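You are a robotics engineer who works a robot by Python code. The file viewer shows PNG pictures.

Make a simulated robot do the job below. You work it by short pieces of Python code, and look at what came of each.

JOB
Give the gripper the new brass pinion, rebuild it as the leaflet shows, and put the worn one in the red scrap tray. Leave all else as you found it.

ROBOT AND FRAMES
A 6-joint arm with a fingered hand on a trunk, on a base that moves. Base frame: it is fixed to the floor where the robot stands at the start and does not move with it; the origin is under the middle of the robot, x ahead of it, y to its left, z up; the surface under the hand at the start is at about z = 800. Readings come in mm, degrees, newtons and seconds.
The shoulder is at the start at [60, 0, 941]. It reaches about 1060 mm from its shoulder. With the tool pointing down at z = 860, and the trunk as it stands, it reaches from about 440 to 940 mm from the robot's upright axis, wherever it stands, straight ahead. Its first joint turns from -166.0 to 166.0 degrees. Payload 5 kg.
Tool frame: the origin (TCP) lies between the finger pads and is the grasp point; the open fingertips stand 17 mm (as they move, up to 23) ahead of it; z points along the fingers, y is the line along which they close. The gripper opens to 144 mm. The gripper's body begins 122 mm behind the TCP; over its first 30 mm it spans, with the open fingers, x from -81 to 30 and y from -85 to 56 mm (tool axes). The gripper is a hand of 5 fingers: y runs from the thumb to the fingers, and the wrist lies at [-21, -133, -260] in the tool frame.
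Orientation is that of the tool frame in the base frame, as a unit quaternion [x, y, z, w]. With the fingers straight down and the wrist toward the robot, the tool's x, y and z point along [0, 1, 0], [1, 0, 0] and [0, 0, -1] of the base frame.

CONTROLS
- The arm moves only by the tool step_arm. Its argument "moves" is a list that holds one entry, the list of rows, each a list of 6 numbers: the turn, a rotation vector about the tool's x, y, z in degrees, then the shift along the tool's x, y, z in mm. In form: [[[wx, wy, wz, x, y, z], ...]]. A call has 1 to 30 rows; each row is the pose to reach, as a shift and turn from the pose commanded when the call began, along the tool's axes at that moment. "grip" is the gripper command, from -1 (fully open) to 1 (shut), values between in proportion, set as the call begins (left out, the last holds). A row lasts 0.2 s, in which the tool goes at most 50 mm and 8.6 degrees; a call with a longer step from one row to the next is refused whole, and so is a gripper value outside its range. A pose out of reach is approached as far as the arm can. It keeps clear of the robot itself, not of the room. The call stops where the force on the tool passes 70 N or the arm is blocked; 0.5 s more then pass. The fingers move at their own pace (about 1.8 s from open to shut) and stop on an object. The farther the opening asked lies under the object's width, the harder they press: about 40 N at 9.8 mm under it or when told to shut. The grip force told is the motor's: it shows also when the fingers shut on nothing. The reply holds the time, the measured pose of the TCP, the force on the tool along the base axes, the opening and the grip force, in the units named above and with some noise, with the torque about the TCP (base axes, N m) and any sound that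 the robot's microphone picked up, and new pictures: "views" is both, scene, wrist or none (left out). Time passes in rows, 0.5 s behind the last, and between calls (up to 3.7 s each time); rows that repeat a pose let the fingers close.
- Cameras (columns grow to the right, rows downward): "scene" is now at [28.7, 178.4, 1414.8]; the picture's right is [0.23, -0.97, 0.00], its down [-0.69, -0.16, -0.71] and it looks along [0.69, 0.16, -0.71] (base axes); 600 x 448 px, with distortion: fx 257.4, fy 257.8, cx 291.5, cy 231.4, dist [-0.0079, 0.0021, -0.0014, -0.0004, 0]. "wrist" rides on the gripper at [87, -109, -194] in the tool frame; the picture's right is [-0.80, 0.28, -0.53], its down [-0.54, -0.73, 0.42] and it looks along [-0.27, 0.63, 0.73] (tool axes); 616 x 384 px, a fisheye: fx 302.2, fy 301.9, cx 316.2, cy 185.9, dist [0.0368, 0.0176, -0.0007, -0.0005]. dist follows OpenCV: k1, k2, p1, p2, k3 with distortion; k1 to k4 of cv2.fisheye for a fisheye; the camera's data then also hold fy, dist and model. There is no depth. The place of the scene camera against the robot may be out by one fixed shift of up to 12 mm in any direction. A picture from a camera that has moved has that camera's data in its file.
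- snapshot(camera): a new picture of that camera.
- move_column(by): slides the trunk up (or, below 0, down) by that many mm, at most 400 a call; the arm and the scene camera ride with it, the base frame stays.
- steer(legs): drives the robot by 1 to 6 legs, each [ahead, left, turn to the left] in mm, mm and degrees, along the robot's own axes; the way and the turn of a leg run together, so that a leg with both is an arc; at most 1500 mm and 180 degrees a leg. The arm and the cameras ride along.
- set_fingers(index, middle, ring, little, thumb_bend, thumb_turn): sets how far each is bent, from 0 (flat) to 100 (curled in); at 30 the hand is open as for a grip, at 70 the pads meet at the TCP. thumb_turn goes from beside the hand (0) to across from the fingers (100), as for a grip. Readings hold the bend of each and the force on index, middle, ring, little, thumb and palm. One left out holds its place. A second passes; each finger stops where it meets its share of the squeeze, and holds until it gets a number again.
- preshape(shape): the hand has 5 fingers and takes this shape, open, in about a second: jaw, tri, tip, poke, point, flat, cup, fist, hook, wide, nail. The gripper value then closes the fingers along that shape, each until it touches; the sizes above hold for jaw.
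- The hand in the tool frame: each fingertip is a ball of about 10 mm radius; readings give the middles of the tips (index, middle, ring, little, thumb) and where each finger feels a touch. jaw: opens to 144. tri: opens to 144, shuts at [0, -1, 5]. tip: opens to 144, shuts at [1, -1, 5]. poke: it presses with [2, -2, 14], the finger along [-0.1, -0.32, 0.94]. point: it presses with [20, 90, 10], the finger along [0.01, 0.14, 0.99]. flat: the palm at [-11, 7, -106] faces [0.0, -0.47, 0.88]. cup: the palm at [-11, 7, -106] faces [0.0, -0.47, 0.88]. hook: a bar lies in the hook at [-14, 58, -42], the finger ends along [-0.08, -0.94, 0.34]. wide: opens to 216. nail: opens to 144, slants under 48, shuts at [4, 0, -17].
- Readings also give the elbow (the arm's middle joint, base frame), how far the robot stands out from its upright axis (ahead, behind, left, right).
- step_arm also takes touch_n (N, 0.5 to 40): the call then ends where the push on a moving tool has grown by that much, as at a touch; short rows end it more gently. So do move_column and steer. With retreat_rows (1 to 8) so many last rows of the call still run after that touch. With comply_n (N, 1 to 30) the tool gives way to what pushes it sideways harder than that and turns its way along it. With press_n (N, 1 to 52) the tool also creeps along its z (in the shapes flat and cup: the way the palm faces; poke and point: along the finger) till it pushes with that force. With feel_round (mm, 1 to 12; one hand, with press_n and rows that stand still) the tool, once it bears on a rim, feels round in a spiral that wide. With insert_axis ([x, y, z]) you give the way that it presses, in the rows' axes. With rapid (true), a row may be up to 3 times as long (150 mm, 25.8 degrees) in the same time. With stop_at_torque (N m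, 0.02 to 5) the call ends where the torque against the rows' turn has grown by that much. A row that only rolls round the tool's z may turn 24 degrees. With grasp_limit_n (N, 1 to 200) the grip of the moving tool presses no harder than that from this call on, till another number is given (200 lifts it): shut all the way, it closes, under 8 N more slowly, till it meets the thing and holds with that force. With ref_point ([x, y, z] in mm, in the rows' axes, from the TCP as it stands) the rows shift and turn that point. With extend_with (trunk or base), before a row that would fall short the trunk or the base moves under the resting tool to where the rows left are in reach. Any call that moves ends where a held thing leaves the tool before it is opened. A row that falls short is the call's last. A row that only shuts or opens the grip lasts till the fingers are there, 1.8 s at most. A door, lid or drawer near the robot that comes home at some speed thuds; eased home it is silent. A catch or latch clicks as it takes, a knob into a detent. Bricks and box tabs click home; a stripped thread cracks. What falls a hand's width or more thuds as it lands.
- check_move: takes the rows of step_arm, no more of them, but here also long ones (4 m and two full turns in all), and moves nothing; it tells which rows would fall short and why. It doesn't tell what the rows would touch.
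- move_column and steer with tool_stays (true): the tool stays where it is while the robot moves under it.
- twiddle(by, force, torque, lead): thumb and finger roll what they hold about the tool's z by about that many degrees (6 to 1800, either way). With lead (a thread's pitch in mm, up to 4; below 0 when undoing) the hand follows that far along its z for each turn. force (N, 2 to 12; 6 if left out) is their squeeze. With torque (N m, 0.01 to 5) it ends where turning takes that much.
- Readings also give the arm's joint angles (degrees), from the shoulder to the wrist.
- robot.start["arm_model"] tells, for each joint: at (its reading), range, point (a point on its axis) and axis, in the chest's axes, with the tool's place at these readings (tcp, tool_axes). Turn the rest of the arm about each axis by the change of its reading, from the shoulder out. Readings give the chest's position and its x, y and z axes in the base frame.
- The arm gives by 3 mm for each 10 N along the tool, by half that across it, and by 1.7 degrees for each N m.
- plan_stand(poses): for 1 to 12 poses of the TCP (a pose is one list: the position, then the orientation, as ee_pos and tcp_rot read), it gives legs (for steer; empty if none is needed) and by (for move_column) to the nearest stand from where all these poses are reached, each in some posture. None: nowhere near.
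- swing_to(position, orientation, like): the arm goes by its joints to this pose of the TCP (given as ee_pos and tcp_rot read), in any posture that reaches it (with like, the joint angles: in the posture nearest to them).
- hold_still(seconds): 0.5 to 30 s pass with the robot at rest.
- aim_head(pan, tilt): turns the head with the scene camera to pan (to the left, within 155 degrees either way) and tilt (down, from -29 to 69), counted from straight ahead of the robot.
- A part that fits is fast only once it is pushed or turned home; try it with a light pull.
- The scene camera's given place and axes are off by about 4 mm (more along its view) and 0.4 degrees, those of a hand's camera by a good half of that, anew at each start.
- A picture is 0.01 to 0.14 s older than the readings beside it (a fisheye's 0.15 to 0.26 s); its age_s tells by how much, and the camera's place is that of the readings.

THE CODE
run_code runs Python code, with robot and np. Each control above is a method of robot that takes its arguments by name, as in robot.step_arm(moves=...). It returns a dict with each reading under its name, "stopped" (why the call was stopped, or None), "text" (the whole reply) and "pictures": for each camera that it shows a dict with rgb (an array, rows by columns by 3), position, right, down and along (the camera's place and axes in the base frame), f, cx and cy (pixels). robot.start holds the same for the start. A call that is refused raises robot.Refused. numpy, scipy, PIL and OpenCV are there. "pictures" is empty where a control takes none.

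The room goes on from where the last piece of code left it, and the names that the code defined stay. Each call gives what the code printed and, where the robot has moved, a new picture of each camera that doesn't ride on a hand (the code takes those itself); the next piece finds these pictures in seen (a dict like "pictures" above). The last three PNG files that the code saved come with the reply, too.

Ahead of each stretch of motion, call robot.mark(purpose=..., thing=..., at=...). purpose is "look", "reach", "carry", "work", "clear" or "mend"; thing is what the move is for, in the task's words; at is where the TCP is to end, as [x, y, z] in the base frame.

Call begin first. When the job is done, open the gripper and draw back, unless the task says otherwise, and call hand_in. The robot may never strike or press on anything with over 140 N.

Request:
begin()

```text
The code runs in /workdir/runs/start0.
time_s: 0.0
ee_pos: [400.2, 361.7, 988.9]
tcp_rot: [0.707, 0.707, 0.0, 0.001]
contact_force: [0.2, 0.4, 0.2]
torque: [0.01, 0.03, -0.04]
opening: 143.7
grip_force: 0.0
shape: jaw
bend: [30.0, 30.0, 30.0, 30.0, 30.0, 97.0]
finger forces: [0.0, 0.0, 0.1, 0.0, 0.0, 0.0]
fingertips: [[8.9, 81.0, 5.6], [-15.8, 81.9, 5.8], [-38.8, 82.6, -0.5], [-60.7, 79.7, -26.4], [-0.8, -82.5, 2.3]]
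joint angles: [-58.6, -8.3, 0.0, 110.2, -55.9, 72.8, 51.1]
elbow: [52.0, -13.2, 1297.3]
trunk travel left (down, up): [-350.0, 240.0]
robot x, y, heading: [-1.0, 0.4, 0.0]
stands out: [508.0, 319.0, 467.0, 319.0]
chest position: [-0.0, 1.3, 941.0]
chest axes: [[1.0, 0.0, -0.0002], [0.0, 1.0, -0.0012], [0.0002, 0.0012, 1.0]]
head pan, tilt: [13.3, 44.8]
at 0 s; pictures: scene
```

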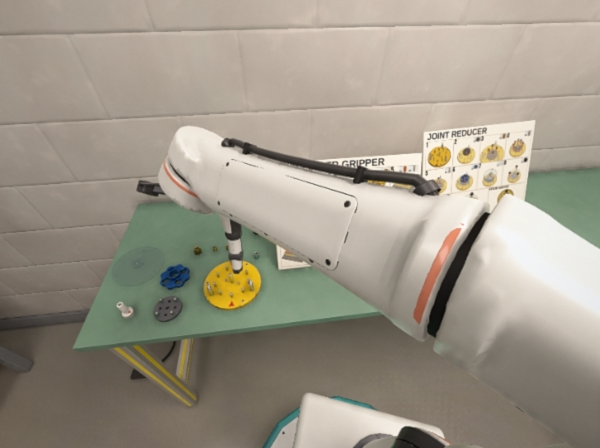

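```python
import numpy as np, cv2, json
from PIL import Image
s=robot.start
for k,v in s.items():
    if k!='pictures': print(k, v)
print(s['pictures'].keys())
p=s['pictures']['scene']
print({k:v for k,v in p.items() if k!='rgb'})
w=robot.snapshot(camera='wrist')
print(w.keys())
print({k:v for k,v in w['pictures']['wrist'].items() if k!='rgb'})
def save(rgb,name,scale=2,crop=None):
    a=np.asarray(rgb).astype(np.uint8)
    if crop: a=a[crop[1]:crop[3],crop[0]:crop[2]]
    a=cv2.resize(a,None,fx=scale,fy=scale,interpolation=cv2.INTER_CUBIC)
    Image.fromarray(a).save(name)
save(w['pictures']['wrist']['rgb'],'w0.png',2)
save(p['rgb'],'s0.png',2)
```

```text
stopped None
text time_s: 0.0
ee_pos: [400.2, 361.7, 988.9]
tcp_rot: [0.707, 0.707, 0.0, 0.001]
contact_force: [0.2, 0.4, 0.2]
torque: [0.01, 0.03, -0.04]
opening: 143.7
grip_force: 0.0
shape: jaw
bend: [30.0, 30.0, 30.0, 30.0, 30.0, 97.0]
finger forces: [0.0, 0.0, 0.1, 0.0, 0.0, 0.0]
fingertips: [[8.9, 81.0, 5.6], [-15.8, 81.9, 5.8], [-38.8, 82.6, -0.5], [-60.7, 79.7, -26.4], [-0.8, -82.5, 2.3]]
joint angles: [-58.6, -8.3, 0.0, 110.2, -55.9, 72.8, 51.1]
elbow: [52.0, -13.2, 1297.3]
trunk travel left (down, up): [-350.0, 240.0]
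robot x, y, heading: [-1.0, 0.4, 0.0]
stands out: [508.0, 319.0, 467.0, 319.0]
chest position: [-0.0, 1.3, 941.0]
chest axes: [[1.0, 0.0, -0.0002], [0.0, 1.0, -0.0012], [0.0002, 0.0012, 1.0]]
head pan, tilt: [13.3, 44.8]
time_s 0.0
ee_pos [400.2, 361.7, 988.9]
tcp_rot [0.707, 0.707, 0.0, 0.001]
contact_force [0.2, 0.4, 0.2]
torque [0.01, 0.03, -0.04]
opening 143.7
grip_force 0.0
shape jaw
bend [30.0, 30.0, 30.0, 30.0, 30.0, 97.0]
finger forces [0.0, 0.0, 0.1, 0.0, 0.0, 0.0]
fingertips [[8.9, 81.0, 5.6], [-15.8, 81.9, 5.8], [-38.8, 82.6, -0.5], [-60.7, 79.7, -26.4], [-0.8, -82.5, 2.3]]
joint angles [-58.6, -8.3, 0.0, 110.2, -55.9, 72.8, 51.1]
elbow [52.0, -13.2, 1297.3]
trunk travel left (down, up) [-350.0, 240.0]
robot x, y, heading [-1.0, 0.4, 0.0]
stands out [508.0, 319.0, 467.0, 319.0]
chest position [-0.0, 1.3, 941.0]
chest axes [[1.0, 0.0, -0.0002], [0.0, 1.0, -0.0012], [0.0002, 0.0012, 1.0]]
head pan, tilt [13.3, 44.8]
arm_model {'at': [-58.65, -8.3, 0.0, 110.25, -55.85, 72.81, 51.09], 'range': [[-164.0, 164.0], [-84.0, 118.0], [0.0, 0.0], [2.0, 147.0], [-164.0, 164.0], [-164.0, 164.0], [-172.0, 172.0]], 'point': [[59.8, -0.9, -171.4], [59.8, -1.1, 0.3], [51.8, -14.3, 105.2], [53.3, -12.1, 355.9], [124.4, 104.5, 367.2], [266.4, 337.7, 309.8], [308.5, 337.8, 253.8]], 'axis': [[0.0002, 0.0012, -1.0], [-0.854, 0.5203, 0.0004], [0.0, 0.0, 0.0], [-0.854, 0.5203, 0.0004], [0.5091, 0.8357, -0.2059], [-0.2375, 0.5451, -0.804], [0.6016, 0.0013, -0.7988]], 'slides': [False, False, False, False, False, False, False], 'tcp': [399.6, 359.4, 49.5], 'tool_axes': [[-0.0002, 1.0, 0.0015], [1.0, 0.0002, -0.0003], [-0.0003, 0.0015, -1.0]]}
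dict_keys(['scene', 'wrist'])
{'position': array([  28.7,  178.4, 1414.8]), 'right': array([ 0.2304, -0.9731,  0.0011]), 'down': array([-0.6862, -0.1633, -0.7088]), 'along': array([ 0.6899,  0.1626, -0.7054]), 'f': 257.4, 'cx': 291.5, 'cy': 231.4, 'fy': 257.8, 'dist': array([-0.0079,  0.0021, -0.0014, -0.0004,  0.    ]), 'model': 'radial', 'age_s': 0.047}
dict_keys(['stopped', 'text', 'taken', 'pictures'])
{'position': array([ 292.9,  448.6, 1182.1]), 'right': array([ 0.2849, -0.7954,  0.5349]), 'down': array([-0.7266, -0.5432, -0.4207]), 'along': array([ 0.6251, -0.2688, -0.7327]), 'f': 302.2, 'cx': 316.2, 'cy': 185.9, 'fy': 301.9, 'dist': array([ 0.0368,  0.0176, -0.0007, -0.0005]), 'model': 'fisheye', 'age_s': 0.171}
at 0 s; pictures: w0.png, s0.png
```

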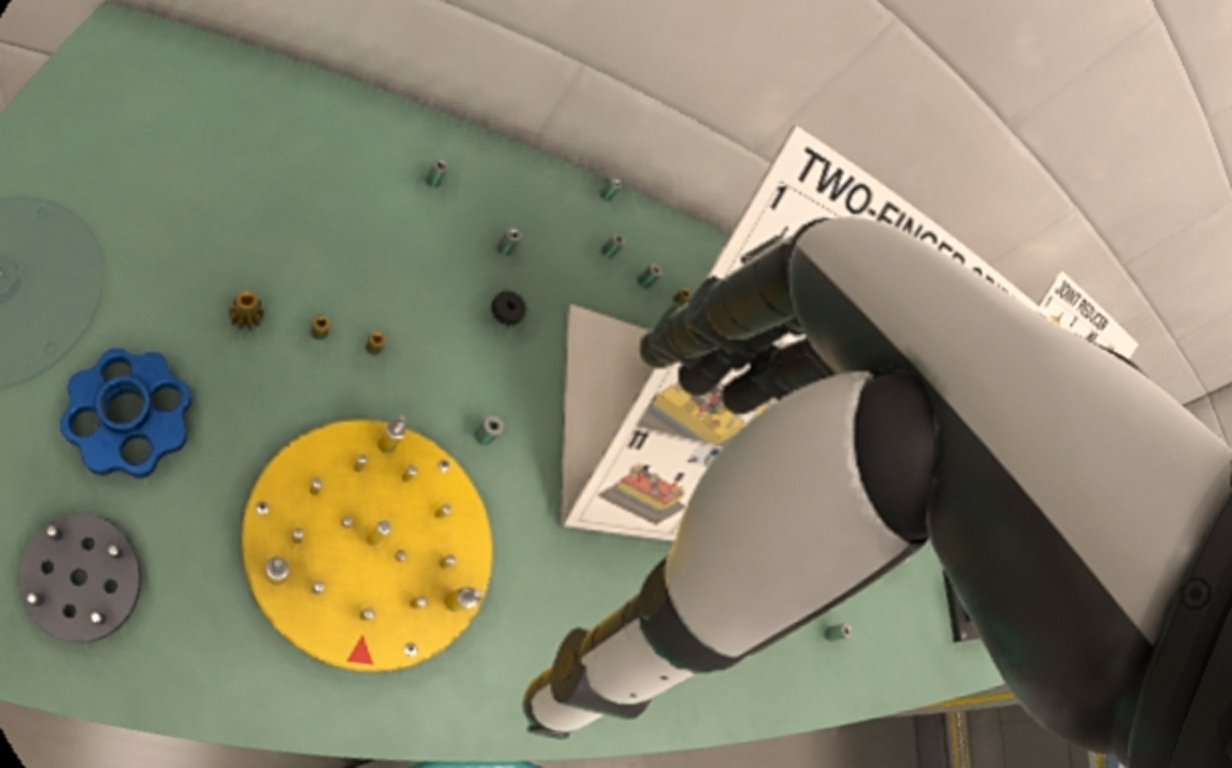

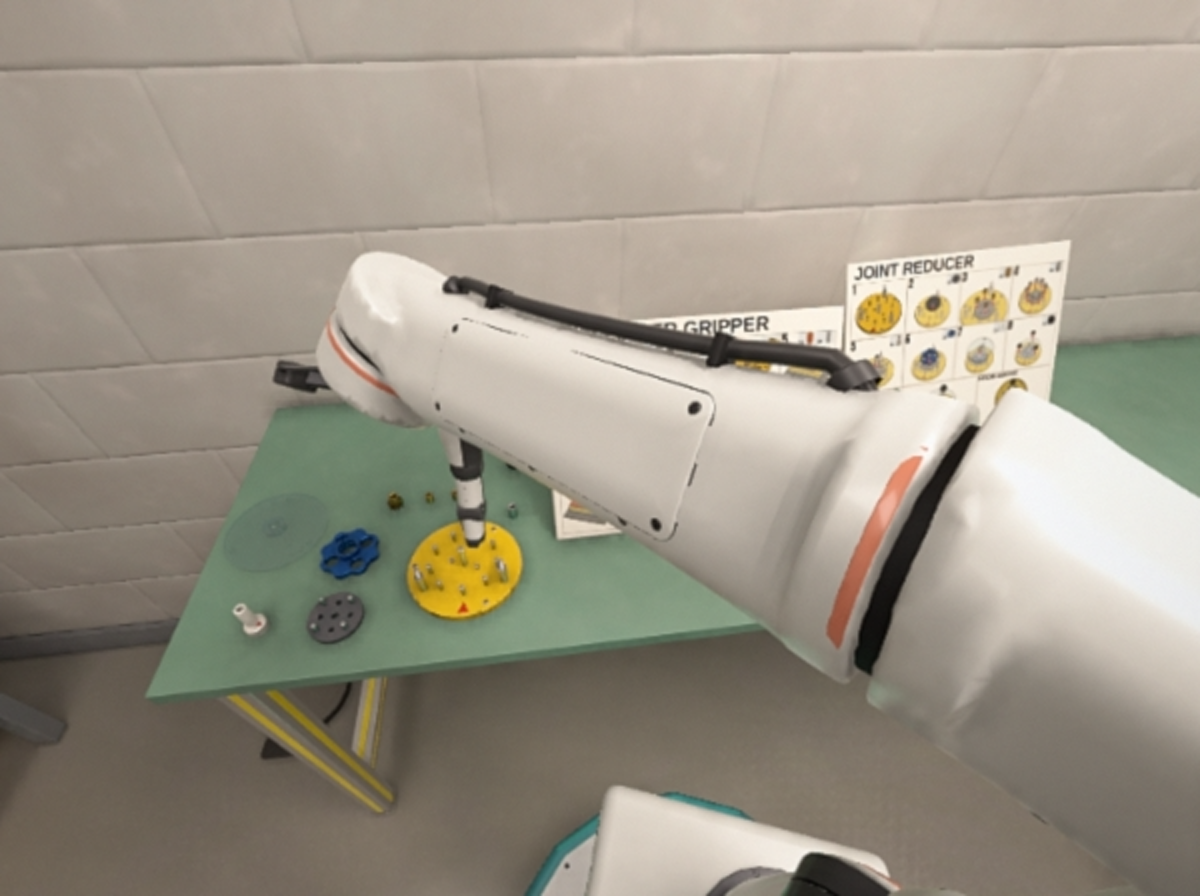

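```python
robot.mark(purpose="look", thing="the gripper and its leaflet", at=[400,362,989])
r=robot.aim_head(pan=-35,tilt=42)
p=r['pictures']['scene']
print({k:v for k,v in p.items() if k!='rgb'})
save(p['rgb'],'s1.png',2)
```

```text
{'position': array([  16.8,  104. , 1419.4]), 'right': array([-0.5729, -0.8196,  0.0011]), 'down': array([-0.5493,  0.383 , -0.7427]), 'along': array([ 0.6083, -0.4261, -0.6696]), 'f': 257.4, 'cx': 291.5, 'cy': 231.4, 'fy': 257.8, 'dist': array([-0.0079,  0.0021, -0.0014, -0.0004,  0.    ]), 'model': 'radial', 'age_s': 0.042}
at 2 s; pictures: scene, s1.png
```

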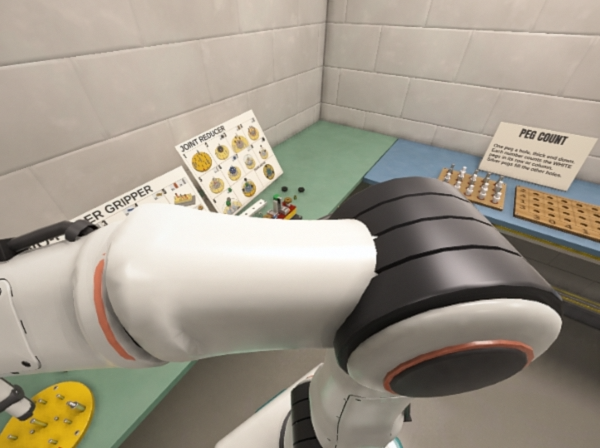

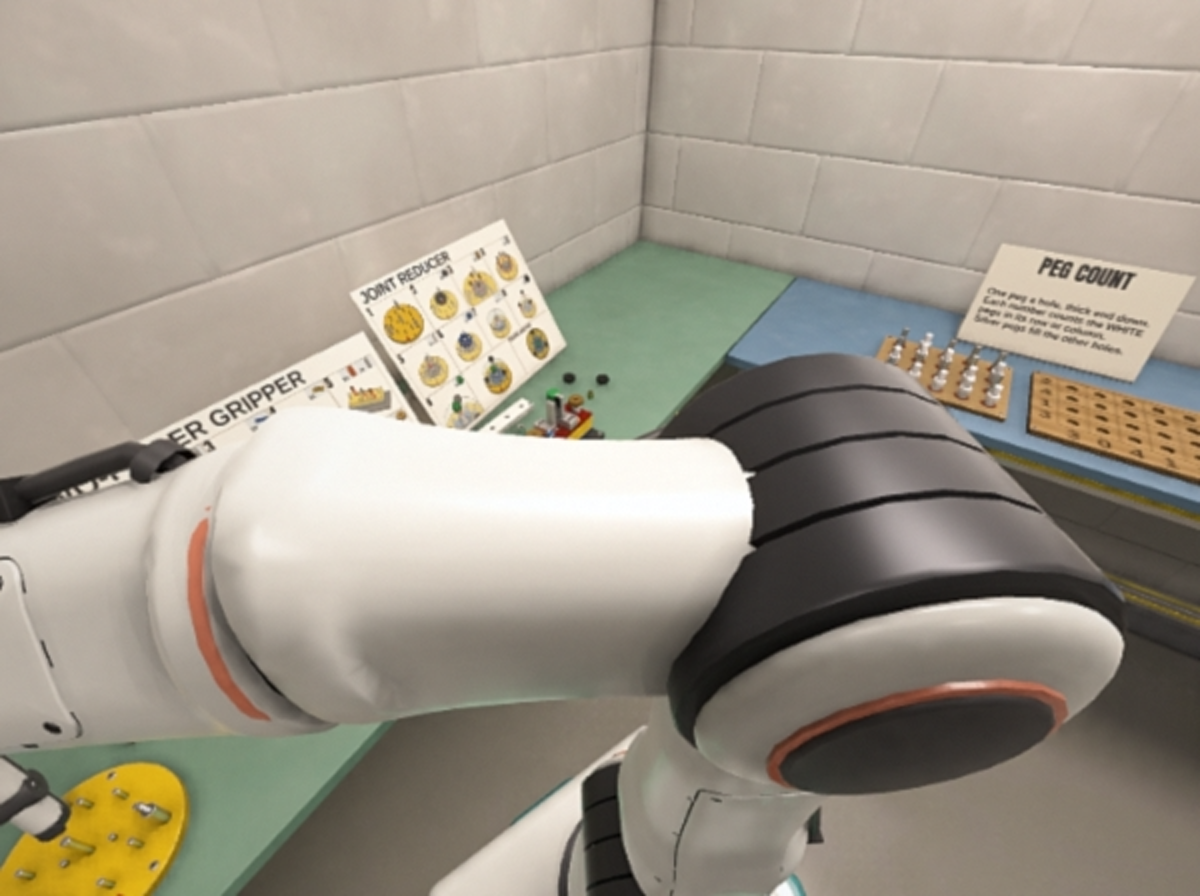

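```python
from scipy.spatial.transform import Rotation as Rot
S0=robot.start['pictures']['scene']; W0=w['pictures']['wrist']; S1=p
def Kmat(c): return np.array([[c['f'],0,c['cx']],[0,c['fy'],c['cy']],[0,0,1.]])
def Rcam(c):
    M=np.array([c['right'],c['down'],c['along']]).T
    u,_,vt=np.linalg.svd(M); return u@vt
def rays(c,px):
    px=np.array(px,float).reshape(-1,1,2)
    if c['model']=='fisheye': u=cv2.fisheye.undistortPoints(px,Kmat(c),np.array(c['dist'],float))
    else: u=cv2.undistortPoints(px,Kmat(c),np.array(c['dist'],float))
    u=u.reshape(-1,2); d=np.c_[u,np.ones(len(u))]@Rcam(c).T
    return d/np.linalg.norm(d,axis=1)[:,None]
def onz(c,px,z=800):
    d=rays(c,px); o=np.array(c['position'],float)
    P=o+d*((z-o[2])/d[:,2])[:,None]
    return P[0] if len(P)==1 else P
def proj(c,P):
    P=np.array(P,float).reshape(-1,3); X=(P-np.array(c['position']))@Rcam(c)
    if c['model']=='fisheye':
        r=np.hypot(X[:,0],X[:,1]); th=np.arctan2(r,X[:,2]); k=c['dist']
        td=th*(1+k[0]*th**2+k[1]*th**4+k[2]*th**6+k[3]*th**8)
        s=td/np.maximum(r,1e-9); u=X[:,0]*s; v=X[:,1]*s
    else:
        z=np.maximum(X[:,2],1e-3); x=X[:,0]/z; y=X[:,1]/z; k=c['dist']; r2=x*x+y*y
        g=1+k[0]*r2+k[1]*r2*r2+k[4]*r2**3
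        u=x*g+2*k[2]*x*y+k[3]*(r2+2*x*x); v=y*g+k[2]*(r2+2*y*y)+2*k[3]*x*y
    return np.c_[c['f']*u+c['cx'],c['fy']*v+c['cy']]
def tri(obs):
    A=np.zeros((3,3)); b=np.zeros(3)
    for c,px in obs:
        d=rays(c,px)[0]; M=np.eye(3)-np.outer(d,d); A+=M; b+=M@np.array(c['position'])
    P=np.linalg.solve(A,b)
    return P,[np.round(proj(c,P)[0]-np.array(px),1) for c,px in obs]
np.set_printoptions(precision=1,suppress=True,linewidth=160)
print('leaflet BL',tri([(S0,(278.5,269.5)),(W0,(282,262.5))]))
print('leaflet TR',tri([(S0,(421,153)),(S1,(181.5,166))]))
print('reducer TL',tri([(S0,(423.5,131.5)),(S1,(175,146.5))]))
print('reducer TR',tri([(S0,(535.5,120)),(S1,(251,109.5))]))
print('triangle',tri([(S0,(231.5,304)),(W0,(180.5,326))]))
print('gear',tri([(S0,(197,250)),(W0,(123,156))]))
print('edge',onz(S0,[(73,347),(200,334),(380,313),(139,204),(530,172),(599,168)]))
print('edge1',onz(S1,[(112,447),(192,362),(364,177),(397,139),(321,120),(283,174),(228,221)]))
print('assy',onz(S1,[(283,212),(284,189),(301,190),(295,197),(255,207)],810))
print('BL',onz(S0,(278.5,269.5)),onz(W0,(282,262.5)),onz(W0,(285,152)))
save(S1['rgb'],'s1c.png',8,(225,170,335,230))
```

```text
leaflet BL (array([458.5, 318.2, 811. ]), [array([ 0., -0.]), array([-0.,  0.])])
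leaflet TR (array([ 786.7,  -29.8, 1047.5]), [array([-0.1,  0.6]), array([-0.2, -0.6])])
reducer TL (array([ 943.1,  -55.5, 1046.2]), [array([-0.2,  0.8]), array([-0.3, -0.7])])
reducer TR (array([1069.4, -421.1, 1070.7]), [array([-0.2,  0.4]), array([-0.1, -0.3])])
triangle (array([320.7, 404.7, 817.7]), [array([ 0.1, -0.1]), array([-0.3,  0.1])])
gear (array([455.6, 569.5, 832.6]), [array([-0.1,  0.1]), array([ 0.3, -0.1])])
edge [[ 138.1  728.8  800. ]
 [ 236.1  454.5  800. ]
 [ 393.1   29.8  800. ]
 [ 638.6  916.4  800. ]
 [1236.4 -624.8  800. ]
 [1346.5 -945.8  800. ]]
edge1 [[  277.7   329.9   800. ]
 [  342.3   155.3   800. ]
 [  696.7  -787.6   800. ]
 [  893.1 -1279.6   800. ]
 [ 1402.3 -1114.    800. ]
 [  937.1  -490.7   800. ]
 [  763.7  -127.6   800. ]]
assy [[ 680.6 -320.8  810. ]
 [ 812.9 -413.7  810. ]
 [ 764.6 -469.4  810. ]
 [ 736.5 -417.6  810. ]
 [ 770.5 -247.8  810. ]]
BL [466.3 320.7 800. ] [463.5 314.3 800. ] [642.5 384.3 800. ]
at 2 s; pictures: s1c.png
```

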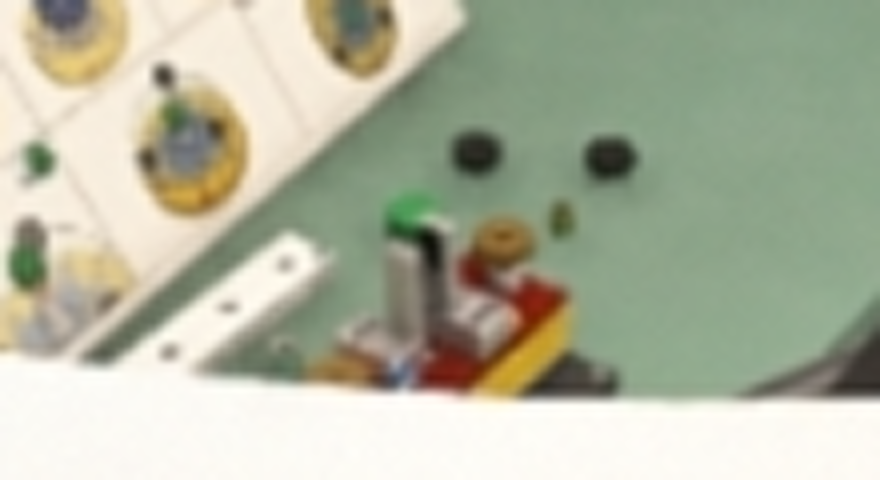

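```python
ang=np.radians(20.0); N=np.array([np.cos(ang),np.sin(ang),0]); L=np.array([-np.sin(ang),np.cos(ang),0]); Z=np.array([0,0,1.])
def B(n,l,z): return n*N+l*L+z*Z
def toB(P): P=np.array(P); return np.stack([P@N,P@L,P@Z],-1)
def onplane(c,px,P0,nrm):
    d=rays(c,px); o=np.array(c['position'],float)
    P=o+d*(((np.array(P0)-o)@nrm)/(d@nrm))[:,None]
    return P[0] if len(P)==1 else P
BL=np.array([464,317,802.]); print(toB(BL))
TL=onplane(W0,(398,63),BL,L); print(toB(TL))
print(toB(onplane(S0,(421,153),TL,Z)),toB(onplane(S1,(181.5,166),TL,Z)))
print(toB(onz(S0,[(73,347),(200,334),(380,313)])),toB(onz(S1,[(112,447),(192,362),(364,177),(397,139)])))
print('assy',toB(onz(S1,[(283,212)],840)))
R_DOWN=np.array([[0,1,0],[1,0,0],[0,0,-1.]]).T
def ori(yaw,pitch=0,roll=0):
    # yaw about base z (deg, base frame); pitch: fingers swing ahead; roll about the ahead axis
    return Rot.from_euler('z',yaw,degrees=True).as_matrix()@Rot.from_euler('x',roll,degrees=True).as_matrix()@Rot.from_euler('y',-pitch,degrees=True).as_matrix()@R_DOWN
class St: pass
st=St(); st.p=np.array(robot.start['ee_pos']); st.R=Rot.from_quat(robot.start['tcp_rot']).as_matrix(); st.last=robot.start
def meas(r): return np.array(r['ee_pos']),Rot.from_quat(r['tcp_rot']).as_matrix()
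def rows_for(poses):
    return [list(map(float,np.r_[np.degrees(Rot.from_matrix(st.R.T@R).as_rotvec()),st.R.T@(np.array(p)-st.p)])) for p,R in poses]
def path(way,step=40,rstep=7,ease=True,p0=None,R0=None):
    # way: list of (p,R); evenly timed rows along the polyline with eased ends
    ps=[st.p if p0 is None else p0]+[np.array(p,float) for p,R in way]; Rs=[st.R if R0 is None else R0]+[R for p,R in way]
    seg=[max(np.linalg.norm(ps[i+1]-ps[i])/step,np.degrees(Rot.from_matrix(Rs[i].T@Rs[i+1]).magnitude())/rstep,1e-6) for i in range(len(way))]
    cum=np.r_[0,np.cumsum(seg)]; T=cum[-1]
    n=int(np.ceil(T))+(1 if ease and T>2 else 0)
    wts=np.ones(n)
    if ease and T>2: wts[0]=wts[-1]=0.5
    u=np.cumsum(wts)/wts.sum()*T; out=[]
    for x in u:
        i=min(np.searchsorted(cum,x-1e-9)-1,len(seg)-1); i=max(i,0); f=min((x-cum[i])/seg[i],1)
        out.append((ps[i]+(ps[i+1]-ps[i])*f,Rs[i]@Rot.from_rotvec(Rot.from_matrix(Rs[i].T@Rs[i+1]).as_rotvec()*f).as_matrix()))
    return out
def brief(r):
    p,R=meas(r)
    print('t',r['time_s'],'pos',p,'bench',toB(p),'F',r['contact_force'],'T',r['torque'],'open',r['opening'],'gf',r['grip_force'],'stopped',r['stopped'])
    extra=[l for l in r['text'].split('\n') if l.split(':')[0] not in ('time_s','ee_pos','tcp_rot','contact_force','torque','opening','grip_force','shape','bend','finger forces','fingertips','joint angles','elbow','trunk travel left (down, up)','robot x, y, heading','stands out','chest position','chest axes','head pan, tilt')]
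    if extra: print('   ',extra)
def run(poses,**kw):
    assert len(poses)<=30,len(poses)
    r=robot.step_arm(moves=[rows_for(poses)],**kw); st.last=r
    if r['stopped'] or 'press_n' in kw or 'comply_n' in kw: st.p,st.R=meas(r)
    else: st.p,st.R=np.array(poses[-1][0],float),poses[-1][1]
    brief(r); return r
def go(p,R=None,step=40,rstep=7,**kw):
    return run(path([(p,st.R if R is None else R)],step,rstep),**kw)
def check(way): 
    r=robot.check_move(moves=[rows_for(way)]); print(r['text'])
def snap(cam='wrist'):
    return robot.snapshot(camera=cam)['pictures'][cam]
def snapn(cam='wrist',n=6):
    cs=[snap(cam) for i in range(n)]; c=dict(cs[-1])
    c['rgb']=np.mean([np.asarray(x['rgb'],float) for x in cs],0)
    for k in ('position','right','down','along'): c[k]=np.mean([x[k] for x in cs],0)
    return c
check([(B(500,-190,1000),ori(20,20)),(B(470,-500,1000),ori(20,0))])
```

```text
[544.4 139.2 802. ]
[ 695.3  139.2 1062.4]
[ 706.4 -280.7 1062.4] [ 698.6 -279.8 1062.4]
[[ 379.   637.6  800. ]
 [ 377.3  346.3  800. ]
 [ 379.6 -106.5  800. ]] [[  373.8   215.1   800. ]
 [  374.8    28.9   800. ]
 [  385.3  -978.4   800. ]
 [  401.6 -1507.9   800. ]]
assy [ 506.2 -503.4  840. ]
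would fall short: row 1, 2 (row 1: the arm would meet the robot's body; short by 187.0 mm and 14.0 degrees; another posture of the arm reaches the last pose; with extend_with the robot looks for a place from which the rows are in reach)
fingertips at the last pose, as now bent (base frame): [[686.0, -274.0, 994.0], [695.0, -297.0, 993.0], [704.0, -318.0, 999.0], [709.0, -340.0, 1025.0], [534.0, -339.0, 996.0]]
at 2 s; pictures: scene
```

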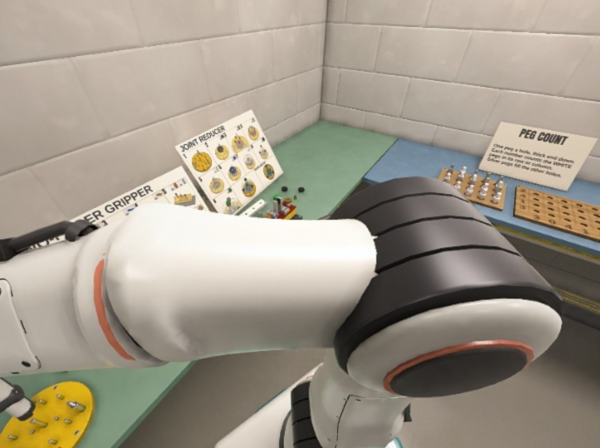

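```python
robot.mark(purpose="reach", thing="the gripper on the bench", at=[285,63,989])
r=robot.steer(legs=[[-39,-415,20]])
print(r['text'])
st.p,st.R=meas(r); st.last=r
S2=r['pictures']['scene']; W1=snapn()
save(W1['rgb'],'w1.png',2)
check([(B(500,-190,1000),ori(20,20)),(B(470,-500,1000),ori(20,0))])
```

```text
time_s: 4.2
ee_pos: [282.4, 69.7, 987.7]
tcp_rot: [0.569, 0.822, 0.0, 0.0]
contact_force: [0.1, -0.6, 0.4]
torque: [0.01, 0.0, 0.01]
opening: 143.7
grip_force: 0.0
shape: jaw
bend: [30.0, 30.0, 30.0, 30.0, 30.0, 97.0]
finger forces: [0.1, 0.0, 0.1, 0.0, 0.1, 0.1]
fingertips: [[8.9, 81.0, 5.6], [-15.8, 81.9, 5.8], [-38.8, 82.6, -0.5], [-60.7, 79.7, -26.4], [-0.8, -82.5, 2.3]]
joint angles: [-58.7, -8.3, 0.0, 110.3, -55.9, 72.9, 51.1]
elbow: [88.1, -398.5, 1297.8]
trunk travel left (down, up): [-350.0, 240.0]
robot x, y, heading: [34.9, -406.6, 20.8]
stands out: [508.0, 319.0, 467.0, 319.0]
chest position: [34.2, -408.4, 940.1]
chest axes: [[0.9363, 0.3513, -0.0002], [-0.3513, 0.9363, -0.0014], [-0.0003, 0.0014, 1.0]]
head pan, tilt: [-35.0, 42.1]
every row is in reach
fingertips at the last pose, as now bent (base frame): [[685.0, -275.0, 997.0], [694.0, -298.0, 996.0], [703.0, -319.0, 1002.0], [708.0, -341.0, 1028.0], [534.0, -339.0, 999.0]]
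at 4 s; pictures: scene, w1.png
```

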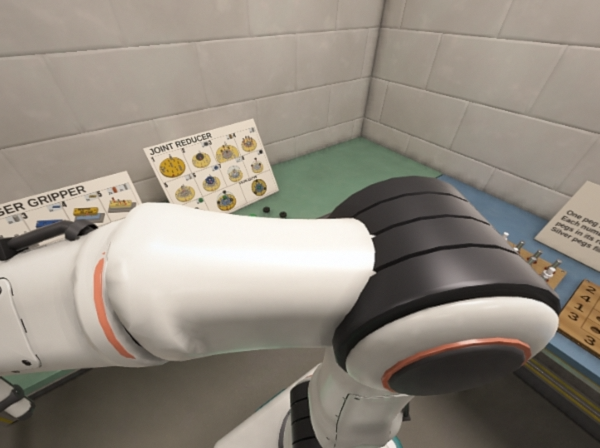

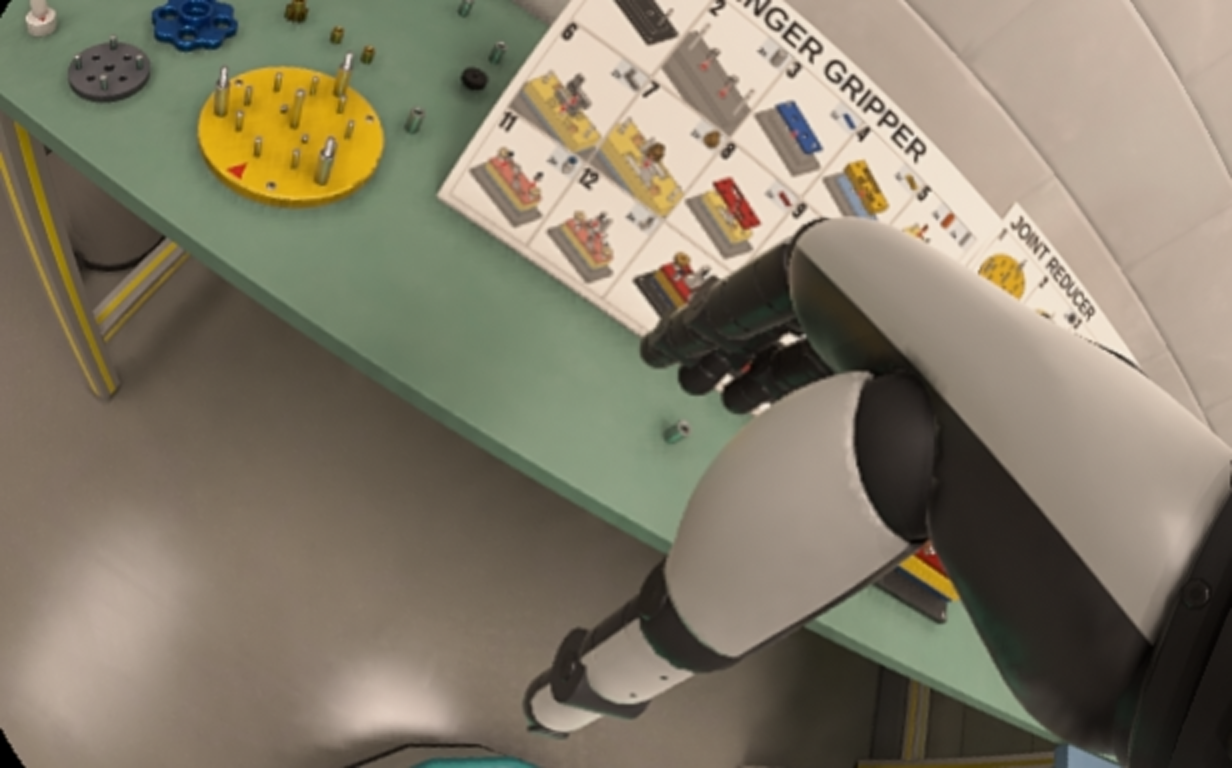

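```python
CAMP=np.array([87,-109,-194.]); 
p_,R_=meas(r)
CAMP=R_.T@(W1['position']-p_); CAMR=R_.T@Rcam(W1); print(CAMP, CAMR.round(3).tolist())
def vcam(p,R):
    c=dict(W1); c['position']=np.array(p)+R@CAMP; M=R@CAMR; c['right'],c['down'],c['along']=M[:,0],M[:,1],M[:,2]; return c
print('BL',toB(tri([(S0,(278.5,269.5)),(W0,(282,262.5)),(W1,(219,98))])[0]))
print('TR',toB(tri([(S0,(421,153)),(S1,(181.5,166)),(S2,(126.5,171))])[0]))
handpoly=np.array([(616,225),(500,165),(430,110),(400,108),(350,138),(318,170),(325,185),(360,210),(335,270),(318,300),(280,315),(258,350),(270,384),(616,384)],np.float32)
def free(px):
    return np.array([min(-cv2.pointPolygonTest(handpoly,(float(u),float(v)),True),u-25,v,383-v,590-u) for u,v in px])
def leaf(a,b): return B(544+153*b,139-419*a,802+260*b)
nl=B(-0.862,0,0.507)
handpts=np.array([[9,92,15],[-16,92,16],[-39,93,10],[-61,90,-17],[0,-93,13],[20,103,-30],[-70,103,-40],[30,60,-120],[-80,60,-120]])
from scipy.optimize import minimize
def solve(a0,a1,x0):
    pts=np.array([leaf(a,b) for a in (a0,(a0+a1)/2,a1) for b in (0.02,0.45,0.86)])
    def cost(x):
        R=ori(x[3],x[4],x[5]); p=B(*x[:3]); c=vcam(p,R); px=proj(c,pts)
        e1=np.linalg.norm(proj(c,pts+L)-px,axis=1); e2=np.linalg.norm(proj(c,pts+B(.507,0,.862))-px,axis=1)
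        res=np.sqrt(e1*e2)
        h=p+handpts@R.T; cl=((h-leaf(0,0))@nl).min()
        return -res.mean()-res.min()+0.01*np.sum(np.maximum(0,4-free(px))**2)+0.01*max(0,40-cl)**2+0.01*max(0,870-h[:,2].min())**2+1e-4*((x[3]-20)**2+(x[4]-10)**2+x[5]**2)
    o=minimize(cost,x0,method='Powell'); o=minimize(cost,o.x,method='Nelder-Mead',options=dict(maxiter=3000)); x=o.x
    c=vcam(B(*x[:3]),ori(*x[3:])); px=proj(c,pts)
    print(x,o.fun,'res',np.linalg.norm(proj(c,pts+L)-px,axis=1).round(2).tolist(),free(px).min()); return x
xa=solve(0.02,0.98,[500,-190,1000,20,20,0])
xb=solve(0.02,0.6,[500,-90,1000,20,20,0])
xc=solve(0.4,0.98,[500,-250,1000,20,20,0])
```

```text
[  86.8 -109.9 -194.6] [[-0.796, -0.542, -0.269], [0.283, -0.727, 0.626], [-0.535, 0.422, 0.732]]
BL [541.4 140.6 806. ]
TR [ 698.8 -277.6 1064.3]
[ 485.9 -197.3 1043.9   26.5   27.1   -4.8] -1.2849259054529896 res [0.61, 0.6, 0.58, 0.74, 0.76, 0.74, 0.67, 0.67, 0.65] 3.6691554142878604
[ 504.9 -112.   932.7    1.8   25.8   11.1] -1.6851869069458043 res [0.93, 0.95, 0.92, 0.97, 1.02, 0.97, 0.84, 0.87, 0.84] 3.9316573685082403
[ 528.5 -274.3  974.    17.1   28.3    0.1] -1.672742608198278 res [0.85, 0.85, 0.82, 0.94, 0.96, 0.91, 0.86, 0.88, 0.84] 3.92399124752194
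at 4 s; pictures: none, as the robot has not moved
```

```python
pb=(B(500,-115,940),ori(6,26,8)); pc=(B(525,-274,974),ori(17,28,0))
check([pb,pc])
robot.mark(purpose="look", thing="the leaflet", at=list(map(float,pb[0])))
r=go(*pb)
W2=snapn(n=10)
def rect(c,P0,U,V,wmm,hmm,s=4):
    # picture of the plane: P0 top left, U to the right, V downward
    u,v=np.meshgrid(np.arange(int(wmm*s))/s,np.arange(int(hmm*s))/s)
    P=np.array(P0)+u[...,None]*U+v[...,None]*V
    px=proj(c,P.reshape(-1,3)).reshape(u.shape+(2,)).astype(np.float32)
    return np.clip(cv2.remap(np.asarray(c['rgb'],np.float32),px[...,0],px[...,1],cv2.INTER_LANCZOS4),0,255)
def sharp(a,sig=3,k=1.0): return np.clip(a+k*(a-cv2.GaussianBlur(a,(0,0),sig)),0,255)
def put(a,name): Image.fromarray(np.clip(a,0,255).astype(np.uint8)).save(name)
UP=B(.507,0,.862)
save(W2['rgb'],'w2.png',2)
put(sharp(rect(W2,leaf(0,1),-L,-UP,420,305,3.5),4),'leaf2.png')
```

```text
every row is in reach
fingertips at the last pose, as now bent (base frame): [[654.0, -50.0, 1010.0], [663.0, -73.0, 1009.0], [668.0, -96.0, 1015.0], [660.0, -121.0, 1037.0], [518.0, -101.0, 934.0]]
t 6.7 pos [507.5  61.3 940.2] bench [ 497.9 -116.   940.2] F [-0.4, -0.4, 0.1] T [-0.02, -0.02, 0.01] open 143.8 gf 0.1 stopped None
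    ["joints allow a turn about the tool's z of: [160.0, -250.0]"]
at 7 s; pictures: scene, w2.png, leaf2.png
```

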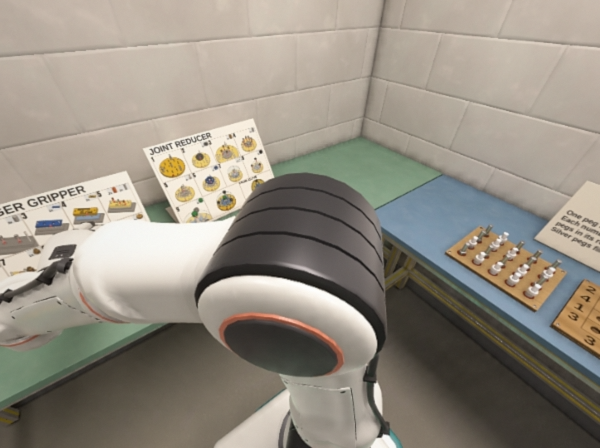

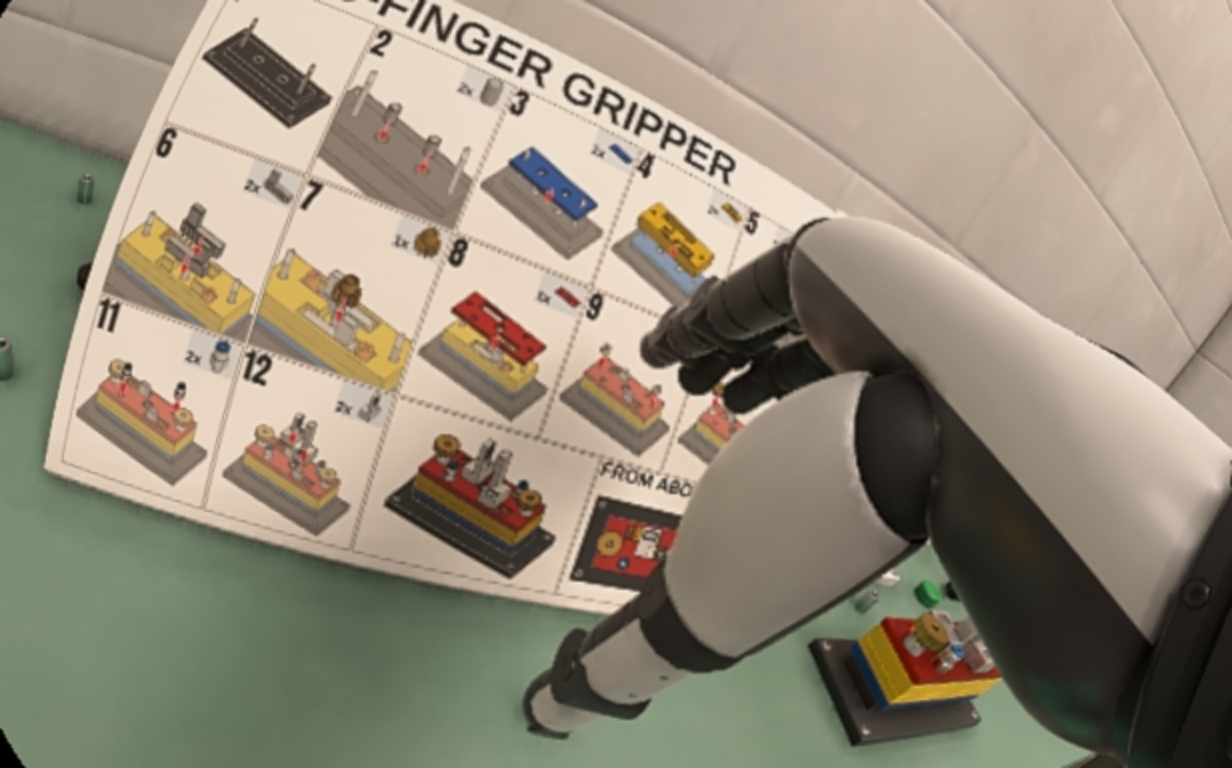

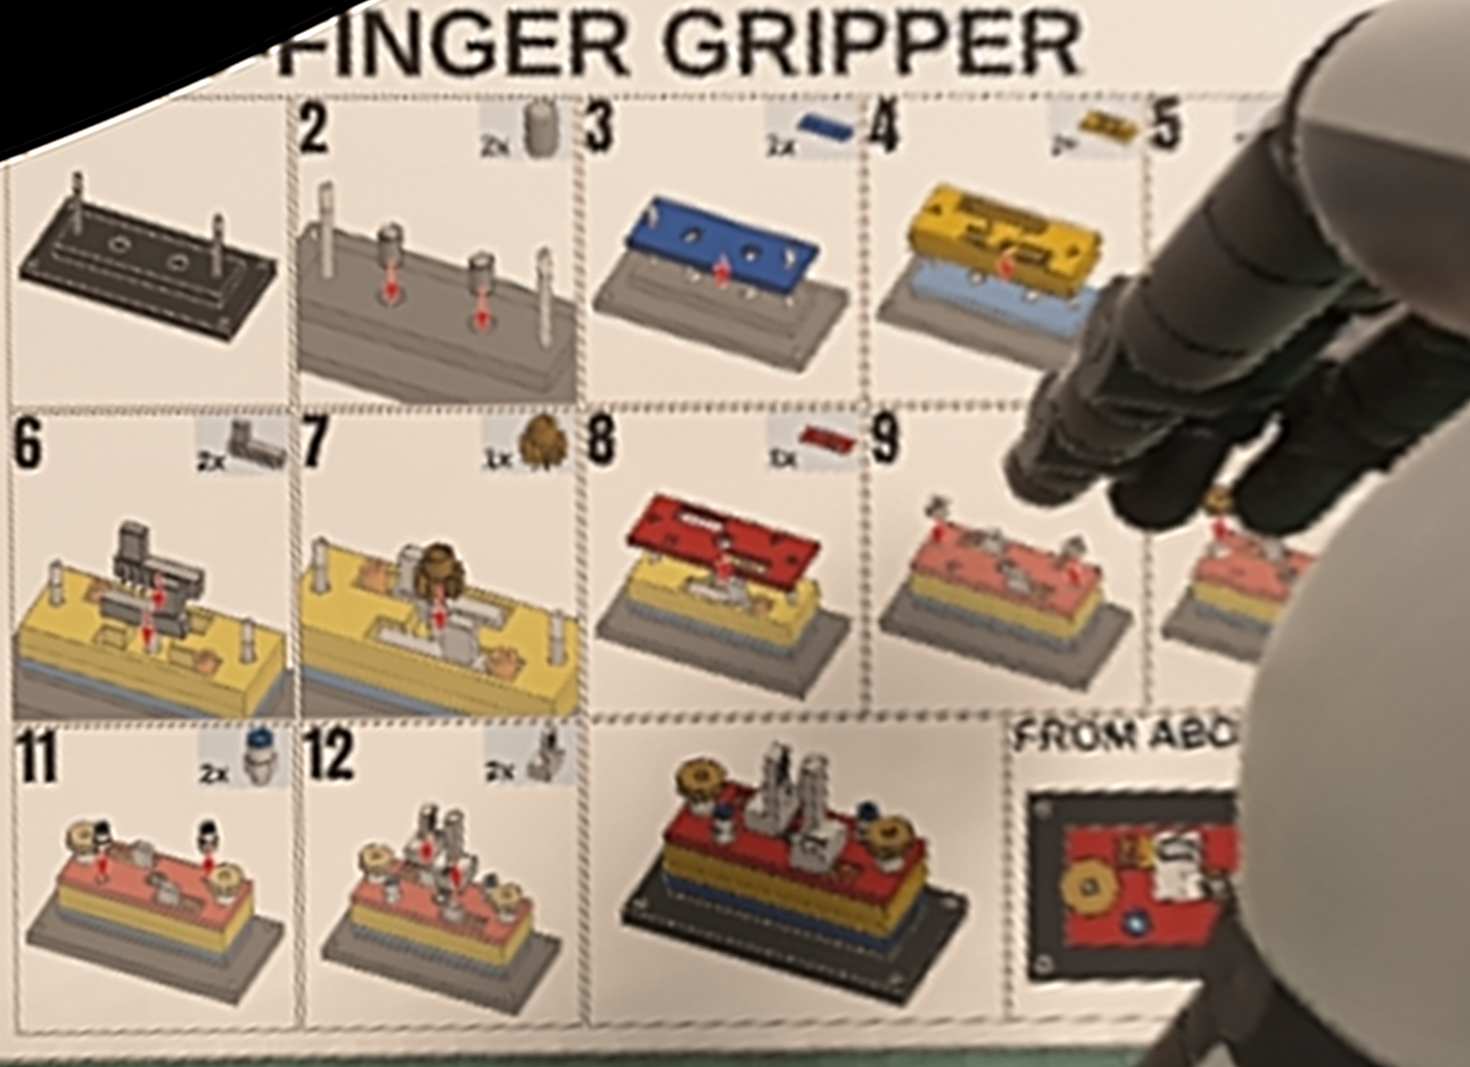

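```python
robot.mark(purpose="look", thing="the leaflet", at=list(map(float,pc[0])))
r=go(*pc)
W3=snapn(n=10)
save(W3['rgb'],'w3.png',2)
put(sharp(rect(W3,leaf(0.38,0.92),-L,-UP,265,280,4.5),4),'leaf3.png')
```

```text
t 8.4 pos [586.2 -78.4 977.4] bench [ 524.  -274.2  977.4] F [-0.3, -0.2, -0.3] T [0.02, -0.01, -0.02] open 143.9 gf 0.1 stopped None
    ["joints allow a turn about the tool's z of: [190.0, -220.0]"]
at 8 s; pictures: scene, w3.png, leaf3.png
```

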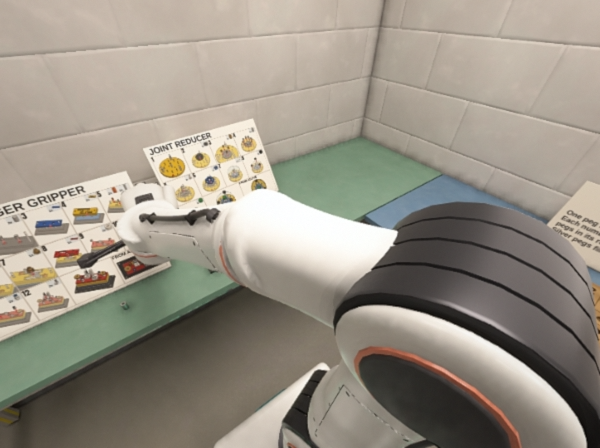

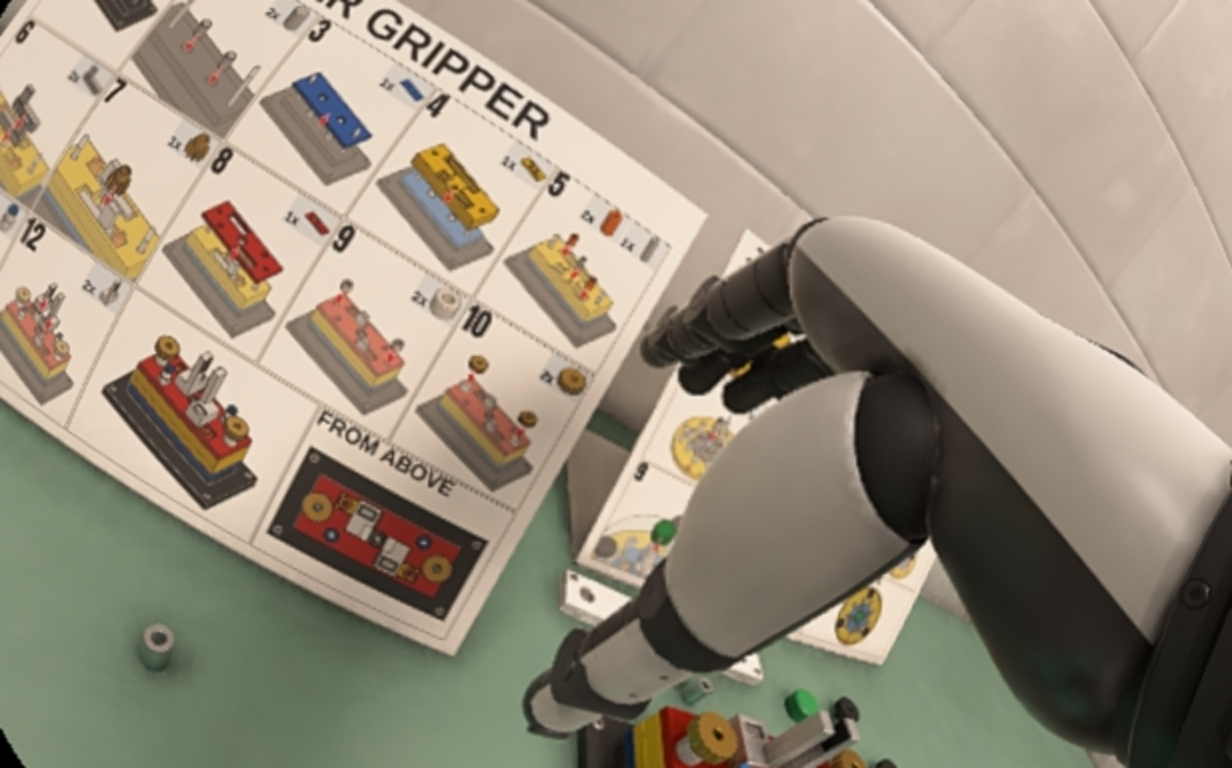

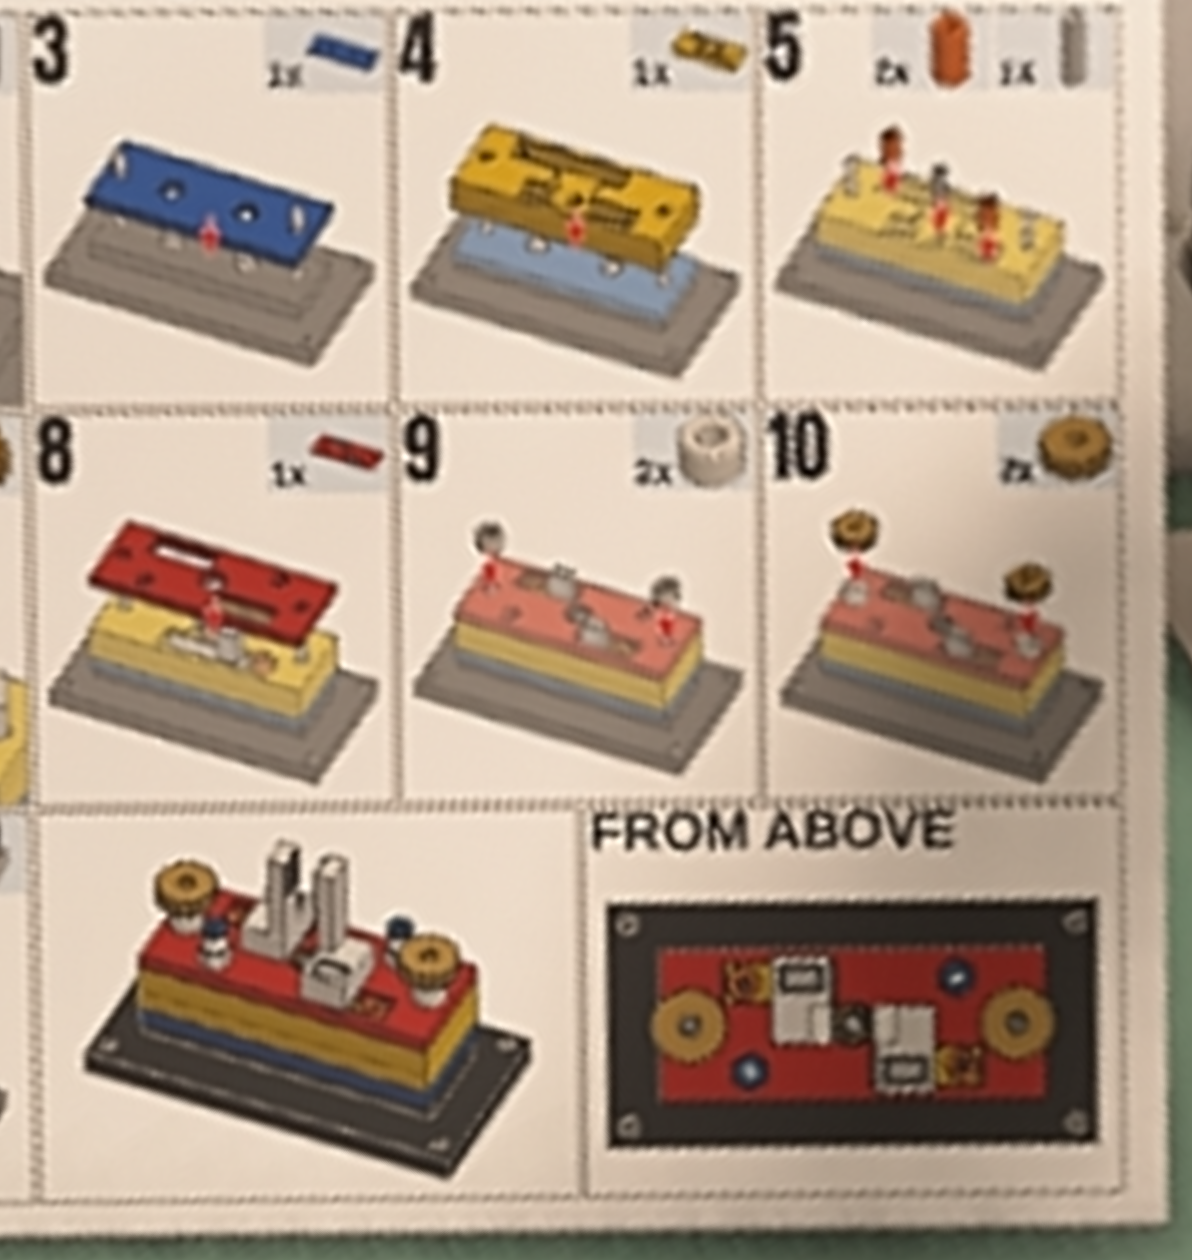

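```python
P,e=tri([(W2,(466,314)),(W3,(356.5,368))]); print('nut L',toB(P),e)
P,e=tri([(S1,(225+503/8,170+238/8)),(W3,(426,381))]); print('nut R',toB(P),e)
P,e=tri([(S1,(225+410/8,170+210/8)),(W3,(401,351)),(W2,(464,297))]); print('green',toB(P),e)
P,e=tri([(S1,(225+435/8,170+222/8)),(W3,(427,361))]); print('jawtop',toB(P),e)
print('base corners',toB(onz(W2,[(405,320),(427,372),(490,361)],808)))
print('bush',toB(onz(W3,(78,328))),'white',toB(onz(W3,[(283,285),(380,335)],815)))
save(W2['rgb'],'a.png',8,(395,275,510,380))
save(W3['rgb'],'b.png',6,(270,275,460,384))
```

```text
nut L [ 499.7 -402.   883.9] [array([0. , 0.3]), array([ 0.1, -0.4])]
nut R [ 508.8 -536.   877.1] [array([-0.3, -0.6]), array([-0.7,  1.6])]
green [ 623.2 -612.6  800.6] [array([0. , 0.3]), array([0.6, 0.9]), array([-0.2, -1.1])]
jawtop [ 500.8 -475.1  923.6] [array([-0.6, -0.7]), array([-0.6,  2.5])]
base corners [[ 540.8 -364.   808. ]
 [ 450.9 -362.7  808. ]
 [ 455.2 -550.1  808. ]]
bush [ 472.9 -137.6  800. ] white [[ 649.2 -347.8  815. ]
 [ 630.8 -542.7  815. ]]
at 8 s; pictures: a.png, b.png
```

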